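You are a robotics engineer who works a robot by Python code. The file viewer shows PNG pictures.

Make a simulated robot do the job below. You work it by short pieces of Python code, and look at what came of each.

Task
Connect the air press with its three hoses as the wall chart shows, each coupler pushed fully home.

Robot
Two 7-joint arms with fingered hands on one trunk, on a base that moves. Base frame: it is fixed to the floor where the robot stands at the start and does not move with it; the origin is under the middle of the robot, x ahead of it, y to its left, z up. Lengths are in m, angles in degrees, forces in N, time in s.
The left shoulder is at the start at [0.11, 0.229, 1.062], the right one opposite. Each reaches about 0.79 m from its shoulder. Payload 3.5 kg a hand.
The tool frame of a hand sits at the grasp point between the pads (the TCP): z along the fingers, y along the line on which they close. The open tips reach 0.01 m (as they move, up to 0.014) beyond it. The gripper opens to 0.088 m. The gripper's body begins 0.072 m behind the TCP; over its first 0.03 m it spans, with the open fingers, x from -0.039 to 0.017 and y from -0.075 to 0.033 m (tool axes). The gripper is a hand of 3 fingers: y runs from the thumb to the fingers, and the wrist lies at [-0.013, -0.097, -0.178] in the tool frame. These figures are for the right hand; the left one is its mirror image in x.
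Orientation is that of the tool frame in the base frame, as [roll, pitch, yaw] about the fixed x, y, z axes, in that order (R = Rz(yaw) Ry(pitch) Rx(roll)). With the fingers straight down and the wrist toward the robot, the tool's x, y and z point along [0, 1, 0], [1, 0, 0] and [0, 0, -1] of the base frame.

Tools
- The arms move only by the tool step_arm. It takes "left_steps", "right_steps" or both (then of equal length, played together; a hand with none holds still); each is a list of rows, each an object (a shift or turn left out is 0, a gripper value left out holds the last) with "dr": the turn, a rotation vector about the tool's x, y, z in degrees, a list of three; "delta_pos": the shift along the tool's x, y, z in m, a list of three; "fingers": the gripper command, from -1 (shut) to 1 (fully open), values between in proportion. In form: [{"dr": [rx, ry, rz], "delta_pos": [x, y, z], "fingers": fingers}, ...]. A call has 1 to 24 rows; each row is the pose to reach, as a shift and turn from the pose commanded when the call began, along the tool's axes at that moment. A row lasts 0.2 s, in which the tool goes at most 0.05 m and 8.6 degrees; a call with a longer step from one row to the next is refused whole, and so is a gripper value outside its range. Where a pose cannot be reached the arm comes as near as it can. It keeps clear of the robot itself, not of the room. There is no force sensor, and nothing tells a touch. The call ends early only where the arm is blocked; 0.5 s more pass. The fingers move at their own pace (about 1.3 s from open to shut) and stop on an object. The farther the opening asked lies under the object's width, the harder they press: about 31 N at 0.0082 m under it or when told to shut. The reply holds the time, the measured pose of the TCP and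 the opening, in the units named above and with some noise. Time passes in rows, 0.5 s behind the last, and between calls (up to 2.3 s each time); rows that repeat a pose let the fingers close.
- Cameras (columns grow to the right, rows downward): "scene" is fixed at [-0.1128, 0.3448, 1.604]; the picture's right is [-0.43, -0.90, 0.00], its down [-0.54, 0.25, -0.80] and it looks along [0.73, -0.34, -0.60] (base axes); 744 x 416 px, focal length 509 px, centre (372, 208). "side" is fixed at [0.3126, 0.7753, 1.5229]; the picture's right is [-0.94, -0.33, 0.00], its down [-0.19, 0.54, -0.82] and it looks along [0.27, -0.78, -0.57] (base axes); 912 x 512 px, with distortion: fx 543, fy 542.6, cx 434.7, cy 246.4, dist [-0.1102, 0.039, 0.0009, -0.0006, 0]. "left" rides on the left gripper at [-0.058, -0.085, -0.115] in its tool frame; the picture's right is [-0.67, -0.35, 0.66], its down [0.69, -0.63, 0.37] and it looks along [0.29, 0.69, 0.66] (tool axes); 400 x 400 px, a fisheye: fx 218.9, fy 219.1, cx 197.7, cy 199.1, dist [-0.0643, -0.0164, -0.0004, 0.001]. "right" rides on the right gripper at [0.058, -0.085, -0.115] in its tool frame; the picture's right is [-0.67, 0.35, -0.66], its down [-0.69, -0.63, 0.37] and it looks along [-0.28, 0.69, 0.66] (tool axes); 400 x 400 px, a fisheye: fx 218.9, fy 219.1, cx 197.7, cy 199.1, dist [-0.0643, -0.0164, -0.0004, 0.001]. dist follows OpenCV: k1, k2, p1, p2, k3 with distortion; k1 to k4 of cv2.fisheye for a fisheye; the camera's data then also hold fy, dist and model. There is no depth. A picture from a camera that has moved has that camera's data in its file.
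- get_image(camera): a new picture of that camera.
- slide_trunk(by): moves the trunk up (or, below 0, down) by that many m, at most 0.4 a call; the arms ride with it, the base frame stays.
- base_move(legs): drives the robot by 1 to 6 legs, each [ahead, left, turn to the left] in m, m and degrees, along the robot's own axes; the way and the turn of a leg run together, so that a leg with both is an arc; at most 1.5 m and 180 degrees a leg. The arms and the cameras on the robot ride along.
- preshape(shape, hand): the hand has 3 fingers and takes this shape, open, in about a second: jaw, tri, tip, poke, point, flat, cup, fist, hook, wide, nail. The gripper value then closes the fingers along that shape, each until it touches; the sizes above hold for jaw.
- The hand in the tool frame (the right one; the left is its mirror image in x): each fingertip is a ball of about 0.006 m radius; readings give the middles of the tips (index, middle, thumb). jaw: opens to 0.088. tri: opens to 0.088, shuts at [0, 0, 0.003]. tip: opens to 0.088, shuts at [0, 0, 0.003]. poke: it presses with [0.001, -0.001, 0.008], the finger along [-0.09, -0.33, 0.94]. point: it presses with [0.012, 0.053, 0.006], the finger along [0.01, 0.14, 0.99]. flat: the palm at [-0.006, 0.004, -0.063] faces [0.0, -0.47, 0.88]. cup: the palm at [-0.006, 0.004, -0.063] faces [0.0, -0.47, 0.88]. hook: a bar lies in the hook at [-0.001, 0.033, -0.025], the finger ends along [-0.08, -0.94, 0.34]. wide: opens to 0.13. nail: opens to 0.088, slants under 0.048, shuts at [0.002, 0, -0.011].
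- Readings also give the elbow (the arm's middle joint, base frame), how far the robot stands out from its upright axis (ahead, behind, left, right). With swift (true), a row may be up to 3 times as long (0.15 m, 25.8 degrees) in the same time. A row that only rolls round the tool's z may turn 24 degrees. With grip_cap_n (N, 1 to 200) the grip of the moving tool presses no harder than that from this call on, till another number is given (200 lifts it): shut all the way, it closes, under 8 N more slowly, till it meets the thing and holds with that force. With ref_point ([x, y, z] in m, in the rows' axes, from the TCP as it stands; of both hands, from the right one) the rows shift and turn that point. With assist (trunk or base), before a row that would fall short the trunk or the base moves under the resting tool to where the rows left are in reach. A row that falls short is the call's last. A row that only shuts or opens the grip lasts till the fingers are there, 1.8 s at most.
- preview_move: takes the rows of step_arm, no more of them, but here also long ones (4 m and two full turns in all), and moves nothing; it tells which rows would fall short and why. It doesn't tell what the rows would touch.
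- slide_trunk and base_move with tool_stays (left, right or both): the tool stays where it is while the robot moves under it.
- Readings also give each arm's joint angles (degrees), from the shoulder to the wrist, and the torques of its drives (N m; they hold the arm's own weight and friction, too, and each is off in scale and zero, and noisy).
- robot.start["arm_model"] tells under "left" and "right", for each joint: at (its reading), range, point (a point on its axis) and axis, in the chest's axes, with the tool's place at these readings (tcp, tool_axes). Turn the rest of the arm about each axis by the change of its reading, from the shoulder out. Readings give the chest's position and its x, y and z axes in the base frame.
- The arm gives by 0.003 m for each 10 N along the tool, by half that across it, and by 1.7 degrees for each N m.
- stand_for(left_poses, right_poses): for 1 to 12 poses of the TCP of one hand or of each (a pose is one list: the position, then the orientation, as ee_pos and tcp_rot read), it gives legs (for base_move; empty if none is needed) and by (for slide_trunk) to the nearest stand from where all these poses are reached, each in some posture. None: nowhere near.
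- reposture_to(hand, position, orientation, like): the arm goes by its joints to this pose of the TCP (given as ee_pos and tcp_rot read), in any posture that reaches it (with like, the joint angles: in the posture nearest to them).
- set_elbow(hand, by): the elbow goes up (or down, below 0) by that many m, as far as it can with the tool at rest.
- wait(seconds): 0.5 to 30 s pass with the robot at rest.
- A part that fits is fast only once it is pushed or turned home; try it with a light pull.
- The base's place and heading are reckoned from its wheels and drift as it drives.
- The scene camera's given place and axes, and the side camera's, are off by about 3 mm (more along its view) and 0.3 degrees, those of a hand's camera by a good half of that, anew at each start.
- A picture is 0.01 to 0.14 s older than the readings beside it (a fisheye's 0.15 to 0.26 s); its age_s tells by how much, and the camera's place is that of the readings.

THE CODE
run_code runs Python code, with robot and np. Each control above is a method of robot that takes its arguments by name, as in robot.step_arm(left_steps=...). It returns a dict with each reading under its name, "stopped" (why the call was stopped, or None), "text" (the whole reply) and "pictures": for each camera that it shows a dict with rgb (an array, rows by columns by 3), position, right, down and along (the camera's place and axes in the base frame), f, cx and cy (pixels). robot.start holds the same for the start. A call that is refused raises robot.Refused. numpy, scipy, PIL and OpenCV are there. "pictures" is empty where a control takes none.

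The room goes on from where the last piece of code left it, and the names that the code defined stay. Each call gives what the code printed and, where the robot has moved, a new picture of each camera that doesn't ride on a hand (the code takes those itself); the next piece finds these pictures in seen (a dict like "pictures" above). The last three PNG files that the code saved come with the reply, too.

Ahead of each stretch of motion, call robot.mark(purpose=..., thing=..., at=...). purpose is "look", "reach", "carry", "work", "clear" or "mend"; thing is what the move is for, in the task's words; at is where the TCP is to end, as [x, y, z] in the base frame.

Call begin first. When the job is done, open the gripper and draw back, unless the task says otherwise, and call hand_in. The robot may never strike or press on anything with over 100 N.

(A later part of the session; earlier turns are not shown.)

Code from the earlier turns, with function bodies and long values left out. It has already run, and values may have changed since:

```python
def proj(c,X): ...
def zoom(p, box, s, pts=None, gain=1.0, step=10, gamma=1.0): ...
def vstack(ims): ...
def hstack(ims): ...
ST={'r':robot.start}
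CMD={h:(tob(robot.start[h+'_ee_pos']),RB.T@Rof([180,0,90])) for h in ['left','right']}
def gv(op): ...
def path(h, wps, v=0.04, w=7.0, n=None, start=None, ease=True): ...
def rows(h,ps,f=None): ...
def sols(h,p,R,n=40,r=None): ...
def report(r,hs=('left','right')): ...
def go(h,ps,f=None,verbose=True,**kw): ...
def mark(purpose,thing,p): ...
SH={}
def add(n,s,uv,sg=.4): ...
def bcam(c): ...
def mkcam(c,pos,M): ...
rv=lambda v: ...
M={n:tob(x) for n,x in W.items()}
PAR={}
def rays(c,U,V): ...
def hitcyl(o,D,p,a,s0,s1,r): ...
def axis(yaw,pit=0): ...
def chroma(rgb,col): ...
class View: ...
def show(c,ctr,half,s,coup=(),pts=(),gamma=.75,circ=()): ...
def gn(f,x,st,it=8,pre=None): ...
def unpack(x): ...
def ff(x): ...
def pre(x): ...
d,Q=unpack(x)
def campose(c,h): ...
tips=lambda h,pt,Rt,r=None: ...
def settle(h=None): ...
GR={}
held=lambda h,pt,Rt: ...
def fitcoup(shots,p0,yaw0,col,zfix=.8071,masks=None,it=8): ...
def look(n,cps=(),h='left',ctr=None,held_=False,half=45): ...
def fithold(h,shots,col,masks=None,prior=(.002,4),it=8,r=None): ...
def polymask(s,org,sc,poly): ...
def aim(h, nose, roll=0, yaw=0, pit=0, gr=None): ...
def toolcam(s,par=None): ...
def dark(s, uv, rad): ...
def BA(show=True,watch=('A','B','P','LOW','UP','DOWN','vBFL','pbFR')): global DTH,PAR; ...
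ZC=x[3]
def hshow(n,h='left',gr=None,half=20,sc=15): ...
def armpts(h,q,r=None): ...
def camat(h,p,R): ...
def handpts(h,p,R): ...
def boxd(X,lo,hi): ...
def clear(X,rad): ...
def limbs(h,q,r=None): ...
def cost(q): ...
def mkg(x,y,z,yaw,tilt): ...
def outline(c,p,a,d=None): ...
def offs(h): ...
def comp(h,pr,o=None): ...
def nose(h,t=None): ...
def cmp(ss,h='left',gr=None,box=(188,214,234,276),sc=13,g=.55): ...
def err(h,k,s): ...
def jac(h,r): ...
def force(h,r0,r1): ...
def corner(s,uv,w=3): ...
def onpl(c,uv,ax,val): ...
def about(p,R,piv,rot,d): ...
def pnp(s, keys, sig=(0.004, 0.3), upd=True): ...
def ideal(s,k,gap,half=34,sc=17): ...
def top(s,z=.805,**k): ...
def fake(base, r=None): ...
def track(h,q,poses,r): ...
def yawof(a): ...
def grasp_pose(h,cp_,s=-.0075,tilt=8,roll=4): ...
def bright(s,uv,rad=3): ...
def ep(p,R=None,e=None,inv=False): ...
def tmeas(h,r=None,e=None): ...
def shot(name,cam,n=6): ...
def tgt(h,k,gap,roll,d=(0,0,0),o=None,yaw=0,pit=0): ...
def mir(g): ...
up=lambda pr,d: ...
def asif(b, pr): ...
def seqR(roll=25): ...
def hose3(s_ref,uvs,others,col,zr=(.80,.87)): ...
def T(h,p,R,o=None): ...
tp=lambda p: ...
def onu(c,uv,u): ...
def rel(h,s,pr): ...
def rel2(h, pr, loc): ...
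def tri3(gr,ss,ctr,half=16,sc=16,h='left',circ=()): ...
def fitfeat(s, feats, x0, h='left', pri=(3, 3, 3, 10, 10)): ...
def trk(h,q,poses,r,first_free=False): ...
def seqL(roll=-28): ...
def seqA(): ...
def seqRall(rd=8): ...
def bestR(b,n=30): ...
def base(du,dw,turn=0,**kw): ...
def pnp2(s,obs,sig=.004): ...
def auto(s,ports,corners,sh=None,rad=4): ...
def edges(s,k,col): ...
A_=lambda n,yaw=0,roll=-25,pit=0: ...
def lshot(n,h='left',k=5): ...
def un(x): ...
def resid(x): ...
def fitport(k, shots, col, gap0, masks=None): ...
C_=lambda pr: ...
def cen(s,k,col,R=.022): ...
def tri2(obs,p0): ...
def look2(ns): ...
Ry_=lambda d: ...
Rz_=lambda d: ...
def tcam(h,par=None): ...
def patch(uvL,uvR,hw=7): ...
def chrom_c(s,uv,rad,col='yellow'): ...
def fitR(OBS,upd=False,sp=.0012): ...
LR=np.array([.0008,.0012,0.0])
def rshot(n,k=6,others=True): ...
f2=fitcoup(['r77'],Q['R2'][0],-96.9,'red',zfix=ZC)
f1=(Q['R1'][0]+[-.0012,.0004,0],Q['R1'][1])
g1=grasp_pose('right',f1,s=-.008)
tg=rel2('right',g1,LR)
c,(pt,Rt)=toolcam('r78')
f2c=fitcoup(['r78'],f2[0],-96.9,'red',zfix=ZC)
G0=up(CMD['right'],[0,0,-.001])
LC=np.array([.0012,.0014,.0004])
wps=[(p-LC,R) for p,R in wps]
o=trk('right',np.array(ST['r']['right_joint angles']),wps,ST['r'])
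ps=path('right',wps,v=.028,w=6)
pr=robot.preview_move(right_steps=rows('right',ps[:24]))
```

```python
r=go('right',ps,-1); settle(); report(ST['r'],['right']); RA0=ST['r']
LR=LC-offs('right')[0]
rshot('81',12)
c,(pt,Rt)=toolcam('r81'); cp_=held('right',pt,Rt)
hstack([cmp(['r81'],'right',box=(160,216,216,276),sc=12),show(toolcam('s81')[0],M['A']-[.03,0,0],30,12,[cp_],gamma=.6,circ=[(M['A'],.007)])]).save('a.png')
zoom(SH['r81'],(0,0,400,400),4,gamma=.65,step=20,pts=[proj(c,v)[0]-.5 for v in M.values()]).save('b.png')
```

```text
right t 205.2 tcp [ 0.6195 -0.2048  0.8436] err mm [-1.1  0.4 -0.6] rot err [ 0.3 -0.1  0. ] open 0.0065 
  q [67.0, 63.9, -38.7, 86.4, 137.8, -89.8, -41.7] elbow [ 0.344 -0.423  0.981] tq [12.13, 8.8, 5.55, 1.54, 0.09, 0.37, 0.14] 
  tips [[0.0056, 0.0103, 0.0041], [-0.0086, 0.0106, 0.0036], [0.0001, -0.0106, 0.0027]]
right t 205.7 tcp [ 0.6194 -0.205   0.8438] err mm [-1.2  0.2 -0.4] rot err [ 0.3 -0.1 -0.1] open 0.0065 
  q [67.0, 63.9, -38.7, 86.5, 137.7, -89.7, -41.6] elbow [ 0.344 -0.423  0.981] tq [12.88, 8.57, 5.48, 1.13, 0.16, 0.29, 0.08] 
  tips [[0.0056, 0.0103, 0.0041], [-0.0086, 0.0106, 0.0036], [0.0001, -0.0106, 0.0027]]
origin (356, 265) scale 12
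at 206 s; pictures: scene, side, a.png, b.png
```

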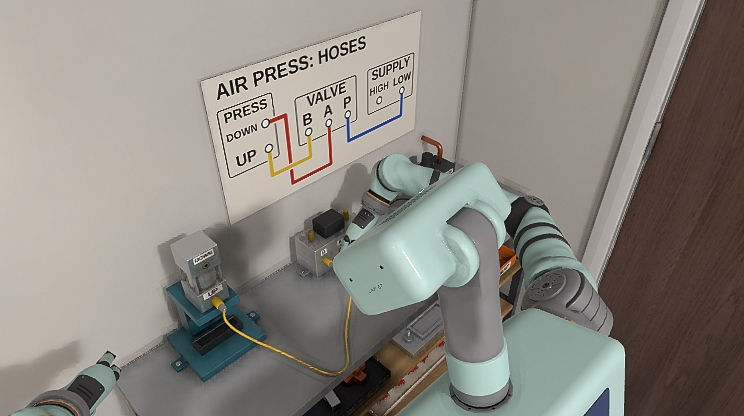

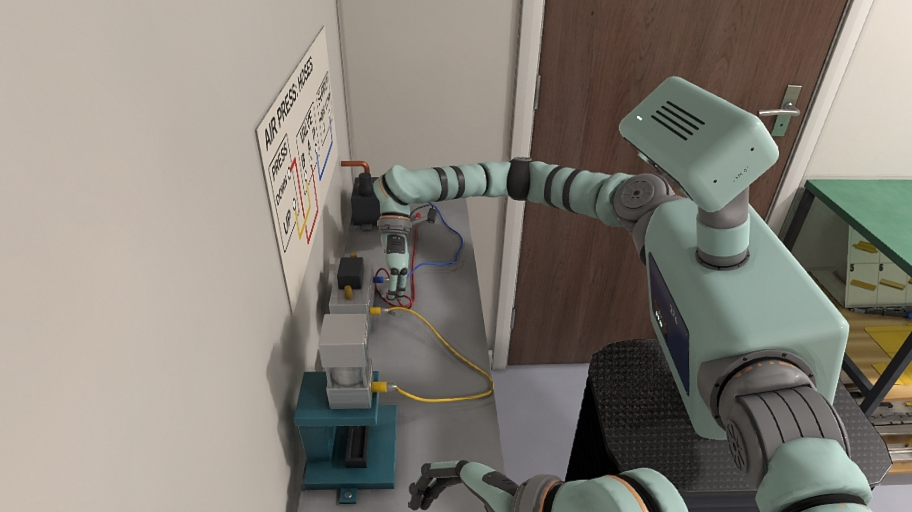

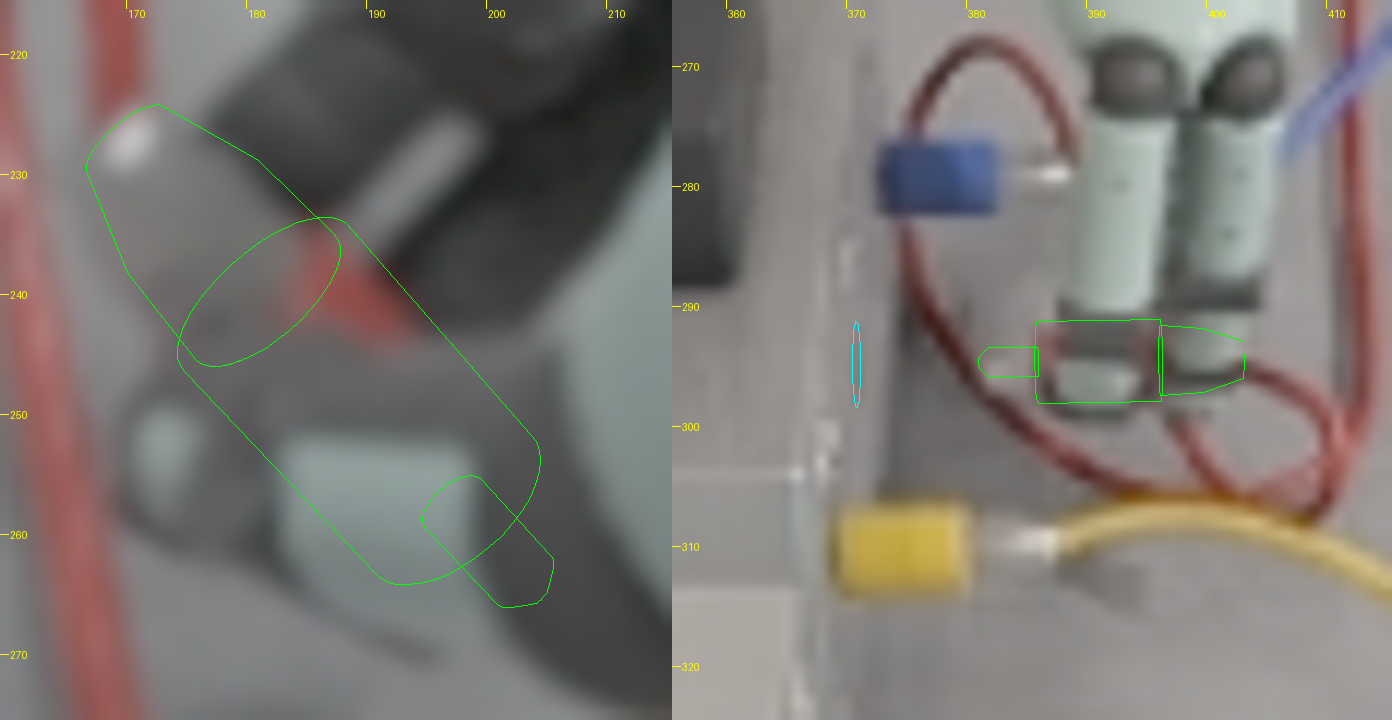

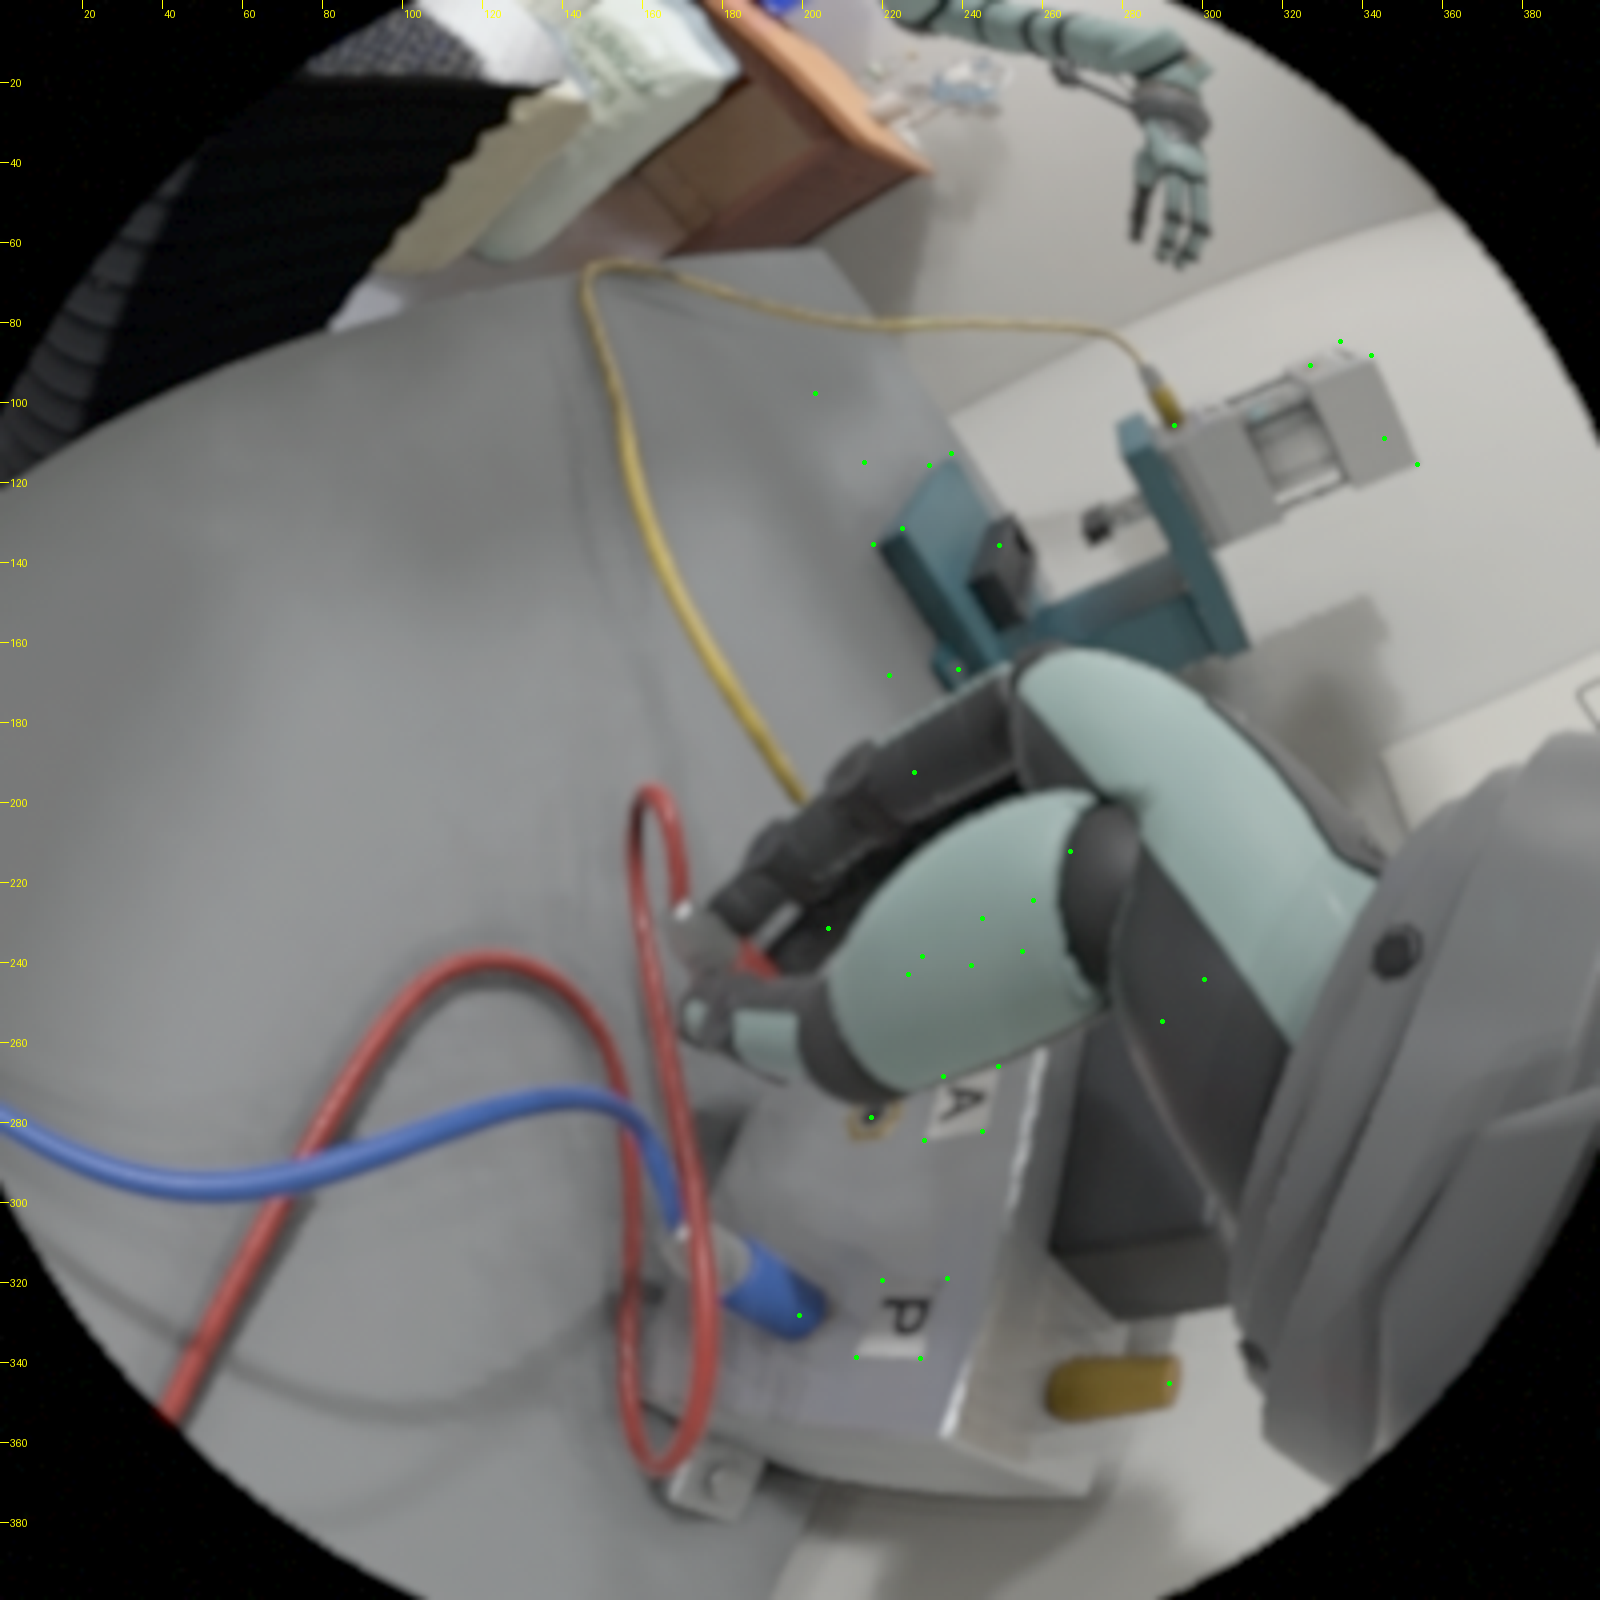

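```python
shot('s81','side',30); shot('c81','scene',20); shot('r81','right',24); PAR['shotr81']=np.r_[LR,0,0,0]
s='r81'; c=toolcam(s)[0]
ob=auto(s,['A'],['lA1','lA2','lP1','lP2'],sh=np.zeros(2),rad=3); print({k:(o.round(1),(proj(c,M[k])[0]-o).round(1)) for k,(o,g) in ob.items()})
c,(pt,Rt)=toolcam('r81'); cp_=held('right',pt,Rt)
hstack([show(c,M['A']+[0,-.022,.008],42,11,pts=[M[k] for k in('lA1','lA2','lA3','lA4','lP1','lP2','lP3','lP4')],circ=[(M['A'],.007),(M['A'],.0027)],gamma=.8,coup=[(M['P']-[.01,0,0],np.array([1.,0,0]))]),zoom(SH['r81'],(158,214,204,268),17,gamma=.6)]).save('a.png')
vstack([hstack([zoom(SH['s81'],(374,284,410,306),24,gamma=.7),show(toolcam('s81')[0],M['A']-[.035,0,0],16,18,[cp_],gamma=.7)]),hstack([zoom(SH['c81'],(325,240,361,270),20,gamma=.6),show(toolcam('c81')[0],M['A']-[.035,0,0],16,18,[cp_],gamma=.6,circ=[(M['A'],.007)])])]).save('b.png')
```

```text
{'A': (array([218.5, 276.8]), array([-0.6,  2.5])), 'lA1': (array([246.7, 281.8], dtype=float32), array([-1. ,  1.1])), 'lA2': (array([231.6, 284.7], dtype=float32), array([-0.5,  0.5])), 'lP2': (array([213.7, 337.9], dtype=float32), array([0.5, 1.4]))}
origin (176, 258) scale 11
origin (373, 279) scale 18
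origin (334, 240) scale 18
at 206 s; pictures: a.png, b.png
```

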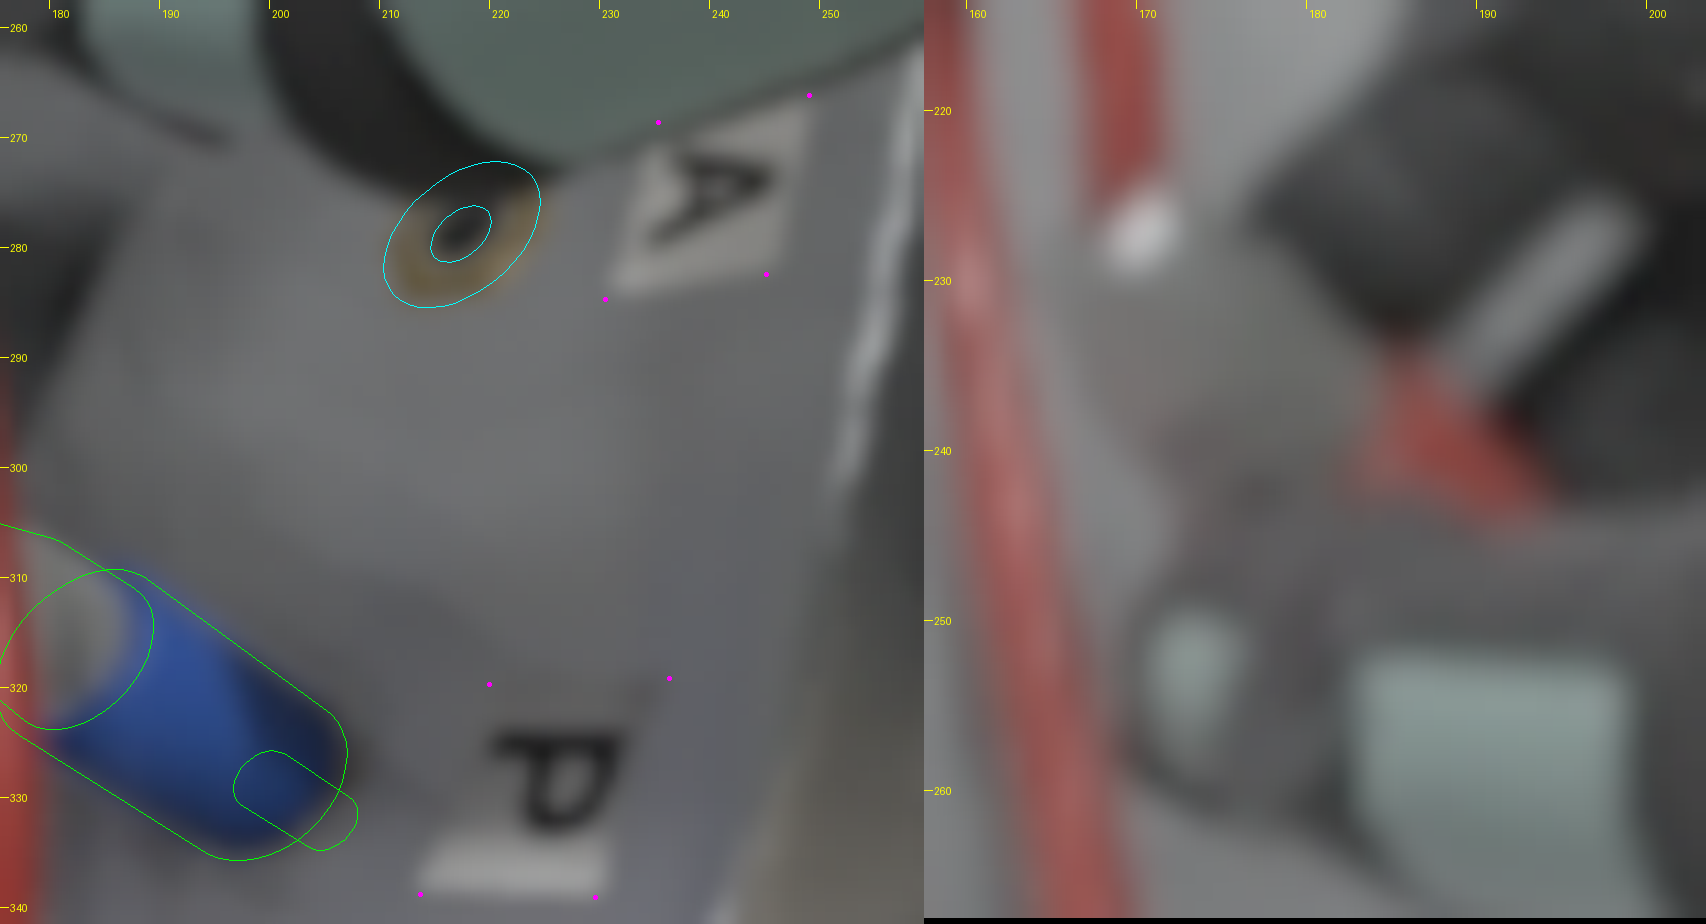

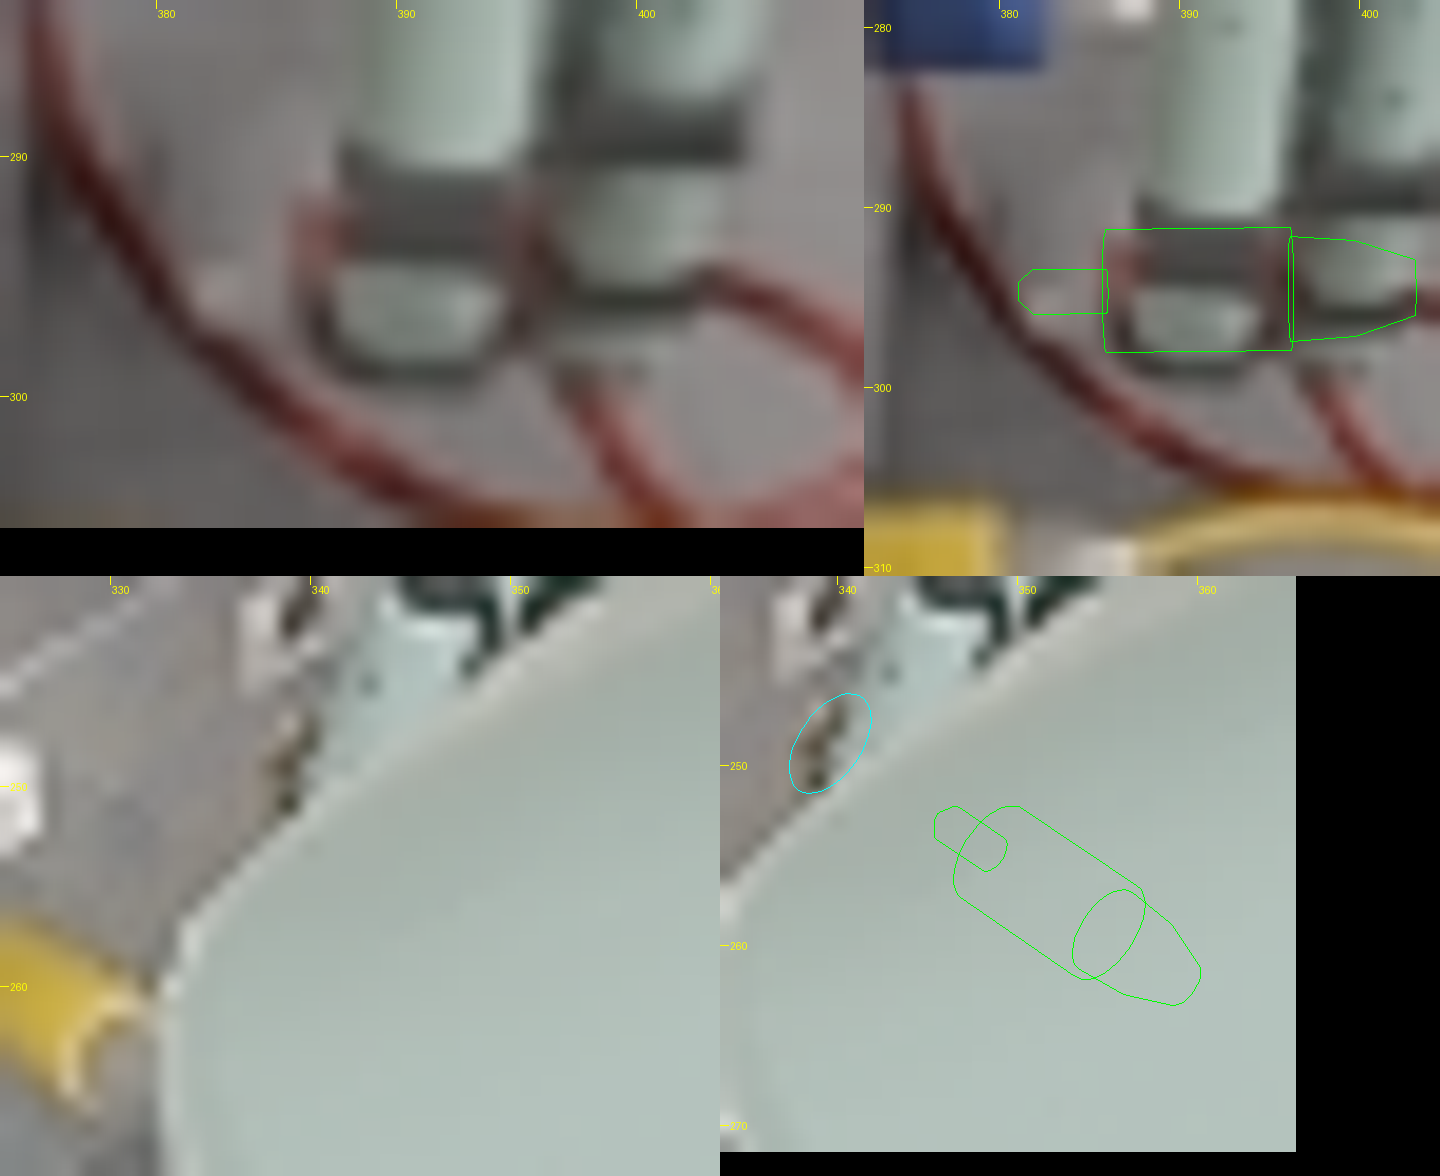

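```python
ob={'A':(np.array([217.7,279.0]),.35),'lA1':(np.array([246.7,281.8]),.5),'lA2':(np.array([231.6,284.7]),.5),'lP2':(np.array([213.7,338.3]),.5),'lP1':(np.array([231.0,339.6]),.5)}
pnp2('r81',ob); print(LR)
cs=toolcam('s81')[0]; ex=np.array([1.,0,0])
c,(pt,Rt)=toolcam('r81'); cp_=held('right',pt,Rt); print((nose('right',(pt,Rt))[0]-M['A'])*1000,nose('right',(pt,Rt))[1])
show(cs,M['A']-[.03,0,0],26,26,[cp_,(M['P']-.01*ex,ex),(M['B']-.01*ex,ex)],gamma=.7,circ=[(M['A'],.007)]).save('a.png')
hstack([cmp(['r80','r81'],'right',box=(160,216,206,266),sc=19,g=.5)]).save('b.png')
```

```text
pnp r81 [ 3.4  1.3 -0.2] [ 0.01 -0.    0.04] cost 4.6 {'A': [0.4, -0.4], 'lA1': [-0.6, 0.5], 'lA2': [-0.2, -0.1], 'lP2': [0.8, 0.8], 'lP1': [-0.5, -0.2]}
[0.0024 0.0012 0.0008]
[-19.0175   0.119   -0.9307] [-0.0422 -0.0241]
origin (360, 269) scale 26
at 206 s; pictures: a.png, b.png
```

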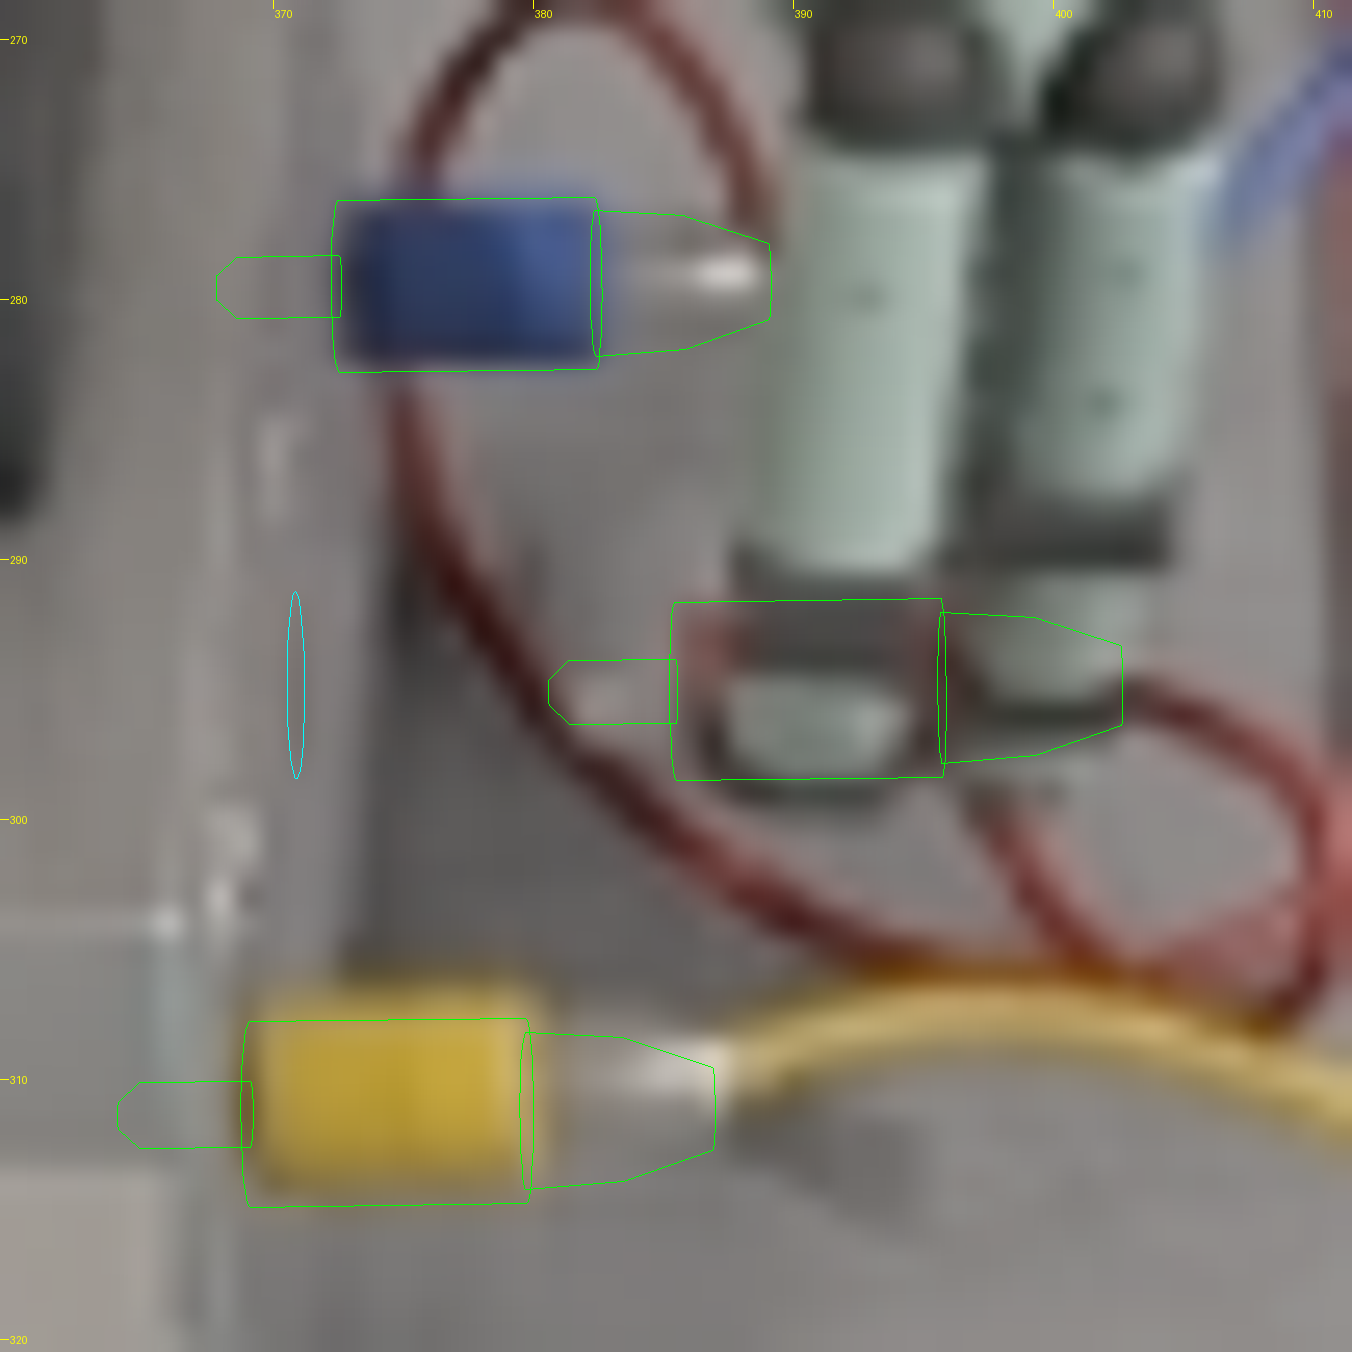

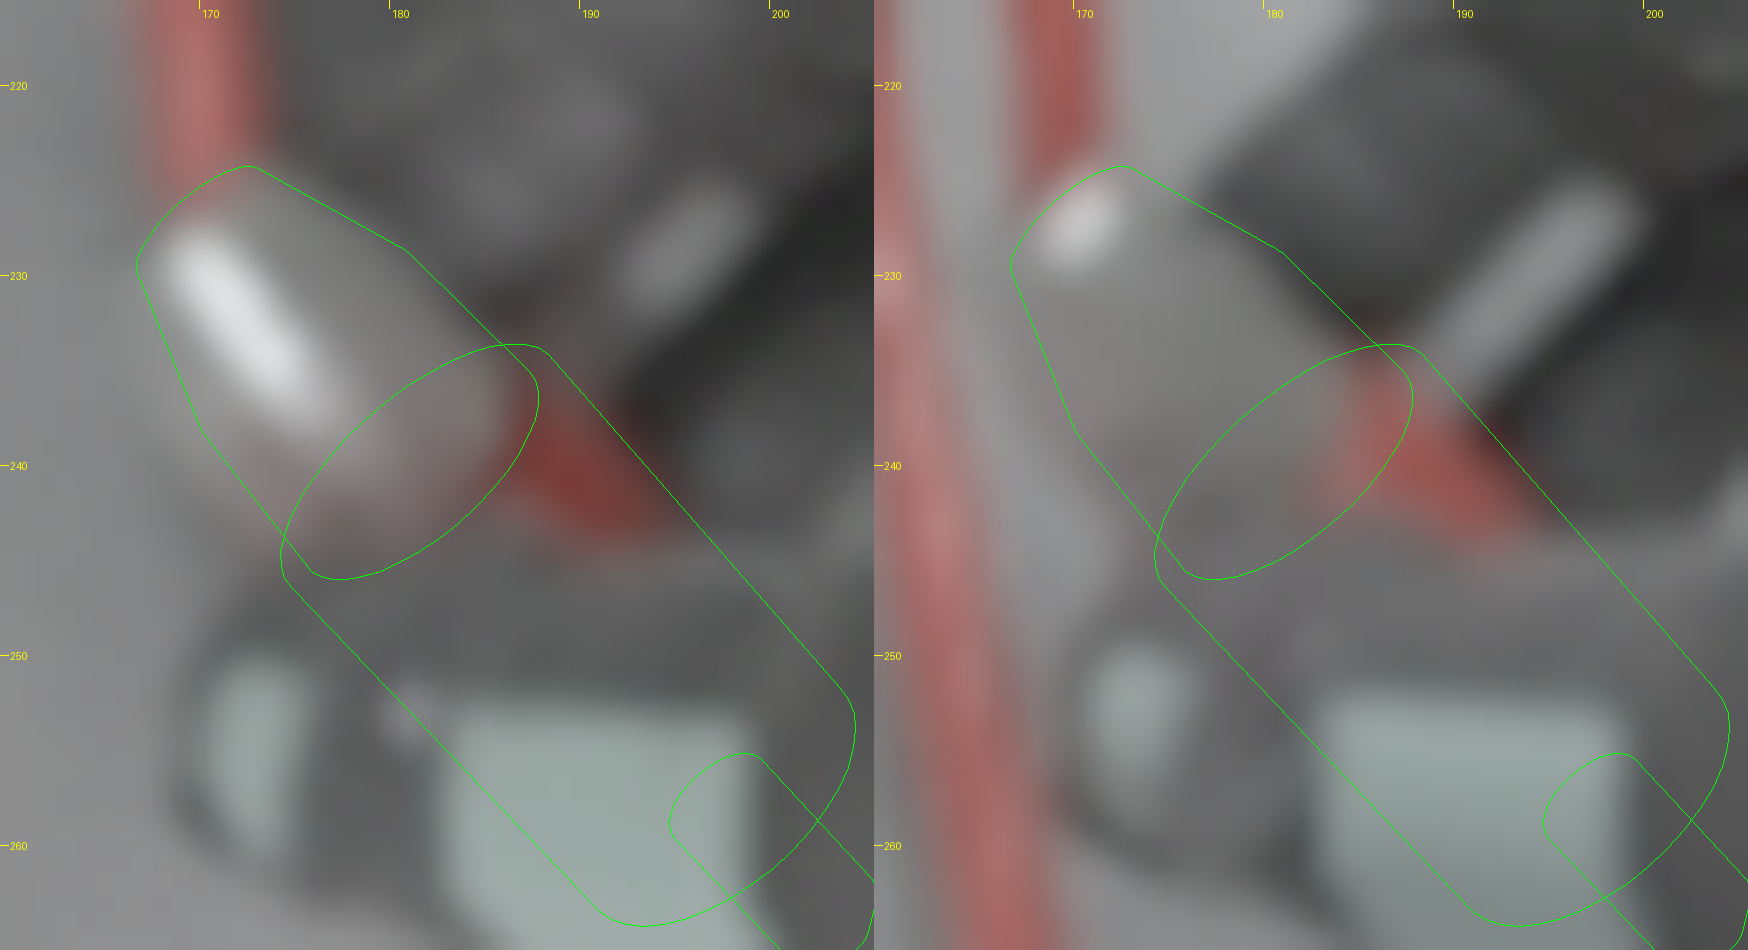

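```python
GR['right']=mir(mkg(7.8,-.3,6.7,-2,7))
c,(pt,Rt)=toolcam('r81'); n0,ang=nose('right',(pt,Rt)); d=M['A']-n0; print(d*1000,ang)
A0=CMD['right']
mark('work','red coupler into valve port A',A0[0]+[.025,0,.002])
lat=np.array([0,d[1],d[2]])
ps=[up(A0,lat*f+[x,0,0]) for x,f in((.003,.4),(.009,.9),(.014,1),(.0175,1),(.020,1),(.022,1),(.0235,1))]
r=go('right',ps,-1,grip_cap_n=7); settle(); report(ST['r'],['right']); force('right',RA0,ST['r'])
LR=LC+[.001,.0001,-.001]-offs('right')[0]
rshot('82',12)
def lookA(n,k='A'):
    c,(pt,Rt)=toolcam('r'+n); cp_=held('right',pt,Rt)
    return hstack([cmp(['r'+n],'right',box=(160,216,216,276),sc=13,g=.5),zoom(SH['s'+n],(364,276,404,316),20,gamma=.7)])
lookA('82').save('a.png')
zoom(SH['r82'],(100,160,300,360),5,gamma=.65,step=20,pts=[proj(toolcam('r82')[0],v)[0]-.5 for v in M.values()]).save('b.png')
```

```text
[19.0804 -0.5037  2.1215] [-0.0422 -0.0241]
right t 207.4 tcp [ 0.6438 -0.2059  0.8466] err mm [-0.4 -0.2  0.3] rot err [ 0.  -0.2  0.2] open 0.007 
  q [70.7, 60.5, -39.9, 79.3, 138.1, -92.8, -42.8] elbow [ 0.363 -0.408  0.981] tq [14.3, 8.0, 5.17, 0.1, -0.26, 0.42, -0.04] 
  tips [[0.0056, 0.0091, 0.0046], [-0.0097, 0.0089, 0.0025], [0.0012, -0.0096, 0.002]]
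right t 207.9 tcp [ 0.6439 -0.2059  0.8466] err mm [-0.3 -0.2  0.3] rot err [ 0.  -0.2  0.2] open 0.0067 
  q [70.7, 60.4, -39.9, 79.2, 138.1, -92.8, -42.8] elbow [ 0.363 -0.408  0.981] tq [14.09, 8.67, 5.42, 0.37, -0.3, 0.43, 0.0] 
  tips [[0.0052, 0.0077, 0.0037], [-0.0092, 0.0083, 0.0043], [-0.0001, -0.0105, 0.0016]]
dtau [ 1.21  0.1  -0.06 -0.76 -0.46  0.14 -0.08] force at tcp [-3.1  0.7  0.5] resid [ 0.96 -0.29 -0.3  -0.06 -0.02 -0.01  0.02] wrench [-6.75 -0.38 -0.05  0.29 -0.65 -0.37]
at 208 s; pictures: scene, side, a.png, b.png
```

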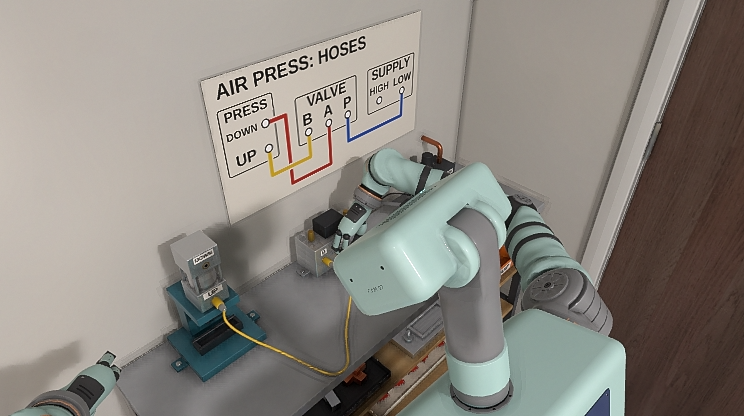

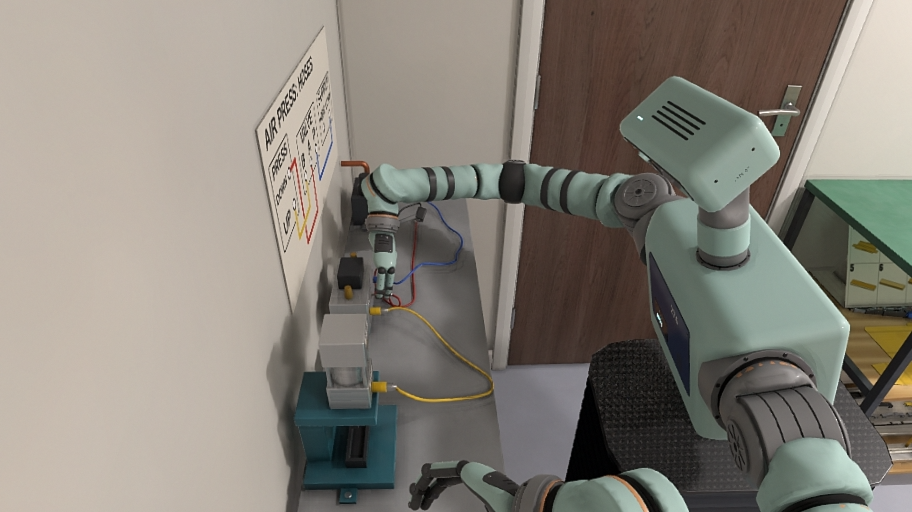

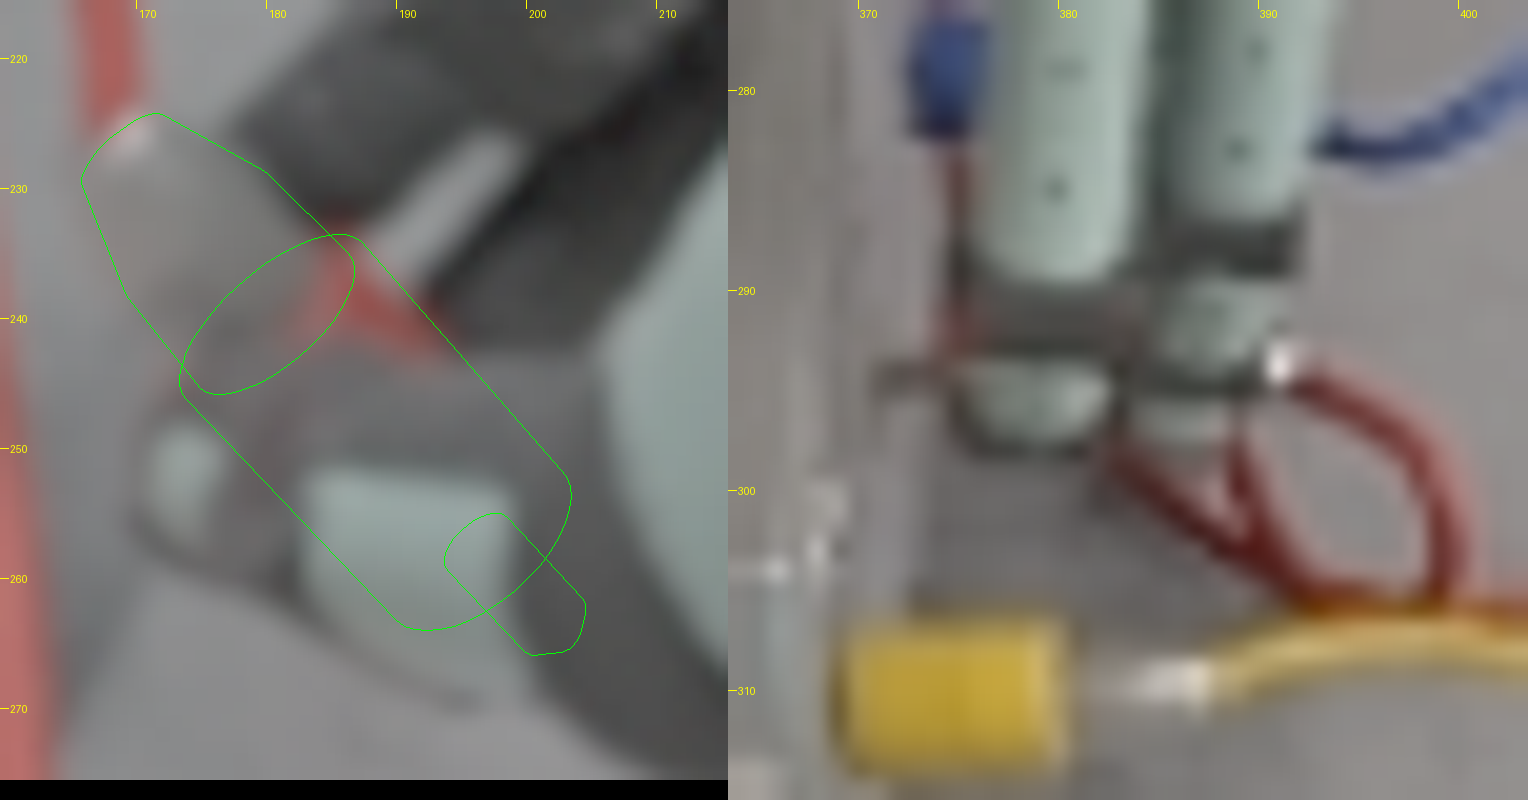

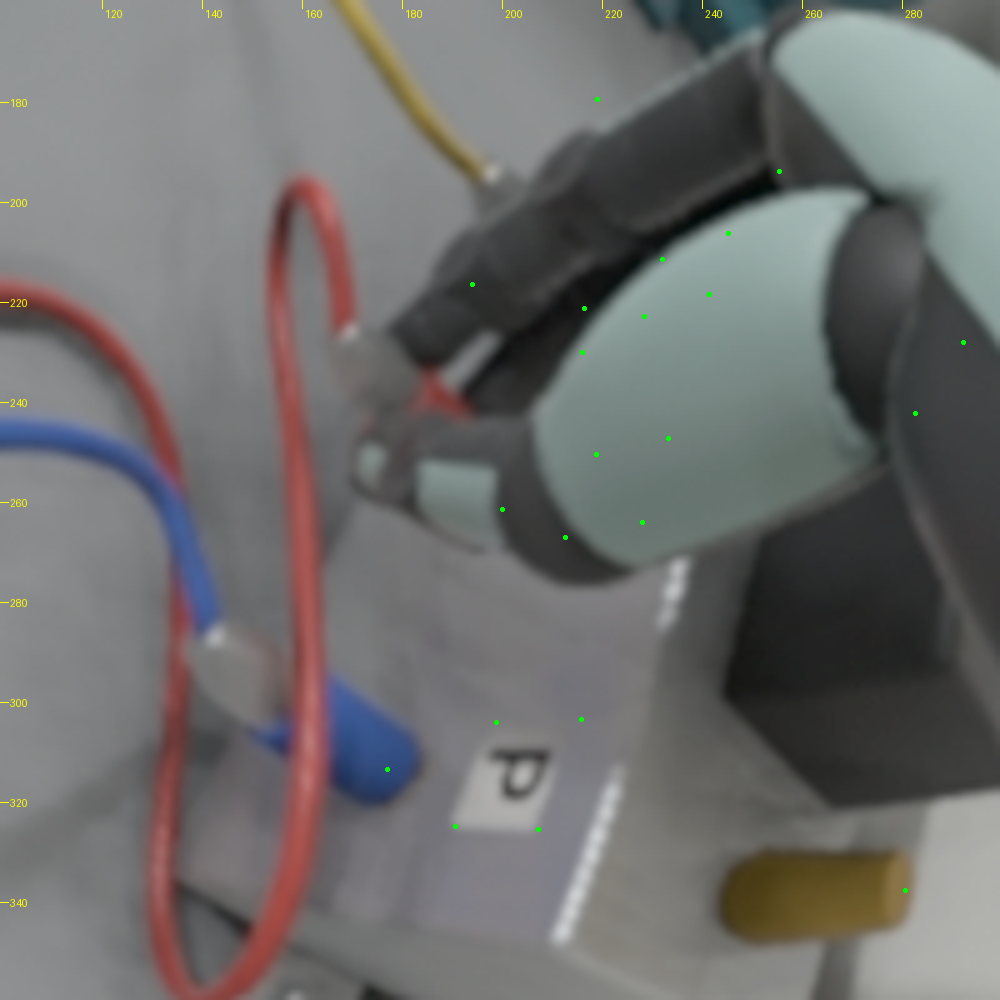

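```python
A1=CMD['right']; RA1=ST['r']
ps=[up(A1,np.array(d)/1000) for d in ([1,0,-.2],[2.5,-.2,-.4],[4.5,-.4,-.5],[6,-.6,-.5],[7,-.7,-.5])]
r=go('right',ps,-1,grip_cap_n=16); settle(); report(ST['r'],['right']); force('right',RA0,ST['r'])
rshot('83',12)
lookA('83').save('a.png')
zoom(SH['r83'],(100,160,300,360),5,gamma=.65,step=20,pts=[proj(toolcam('r83')[0],v)[0]-.5 for v in M.values()]).save('b.png')
```

```text
right t 209.1 tcp [ 0.6477 -0.2065  0.8465] err mm [-3.4 -0.1  0.7] rot err [ 0.  -0.1  0.2] open 0.0052 
  q [71.5, 59.3, -40.2, 77.1, 138.2, -93.6, -43.4] elbow [ 0.373 -0.399  0.975] tq [15.34, 8.95, 5.77, -1.07, -1.26, 0.94, -0.3] 
  tips [[0.0052, 0.0077, 0.0037], [-0.009, 0.0088, 0.0033], [0.0006, -0.0092, 0.0025]]
right t 209.6 tcp [ 0.6478 -0.2065  0.8465] err mm [-3.3 -0.1  0.7] rot err [-0.1 -0.1  0.3] open 0.0052 
  q [71.6, 59.3, -40.2, 77.0, 138.2, -93.7, -43.4] elbow [ 0.373 -0.399  0.975] tq [15.11, 8.84, 6.17, -0.95, -1.25, 0.99, -0.3] 
  tips [[0.0052, 0.0077, 0.0037], [-0.009, 0.0088, 0.0033], [0.0006, -0.0092, 0.0025]]
dtau [ 2.23  0.27  0.69 -2.08 -1.41  0.7  -0.38] force at tcp [-11.5   1.2   2. ] resid [ 1.11 -0.49 -0.19  0.07 -0.04 -0.04 -0.01] wrench [-15.4   -0.2    1.09   0.4   -0.68  -0.43]
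at 210 s; pictures: scene, side, a.png, b.png
```

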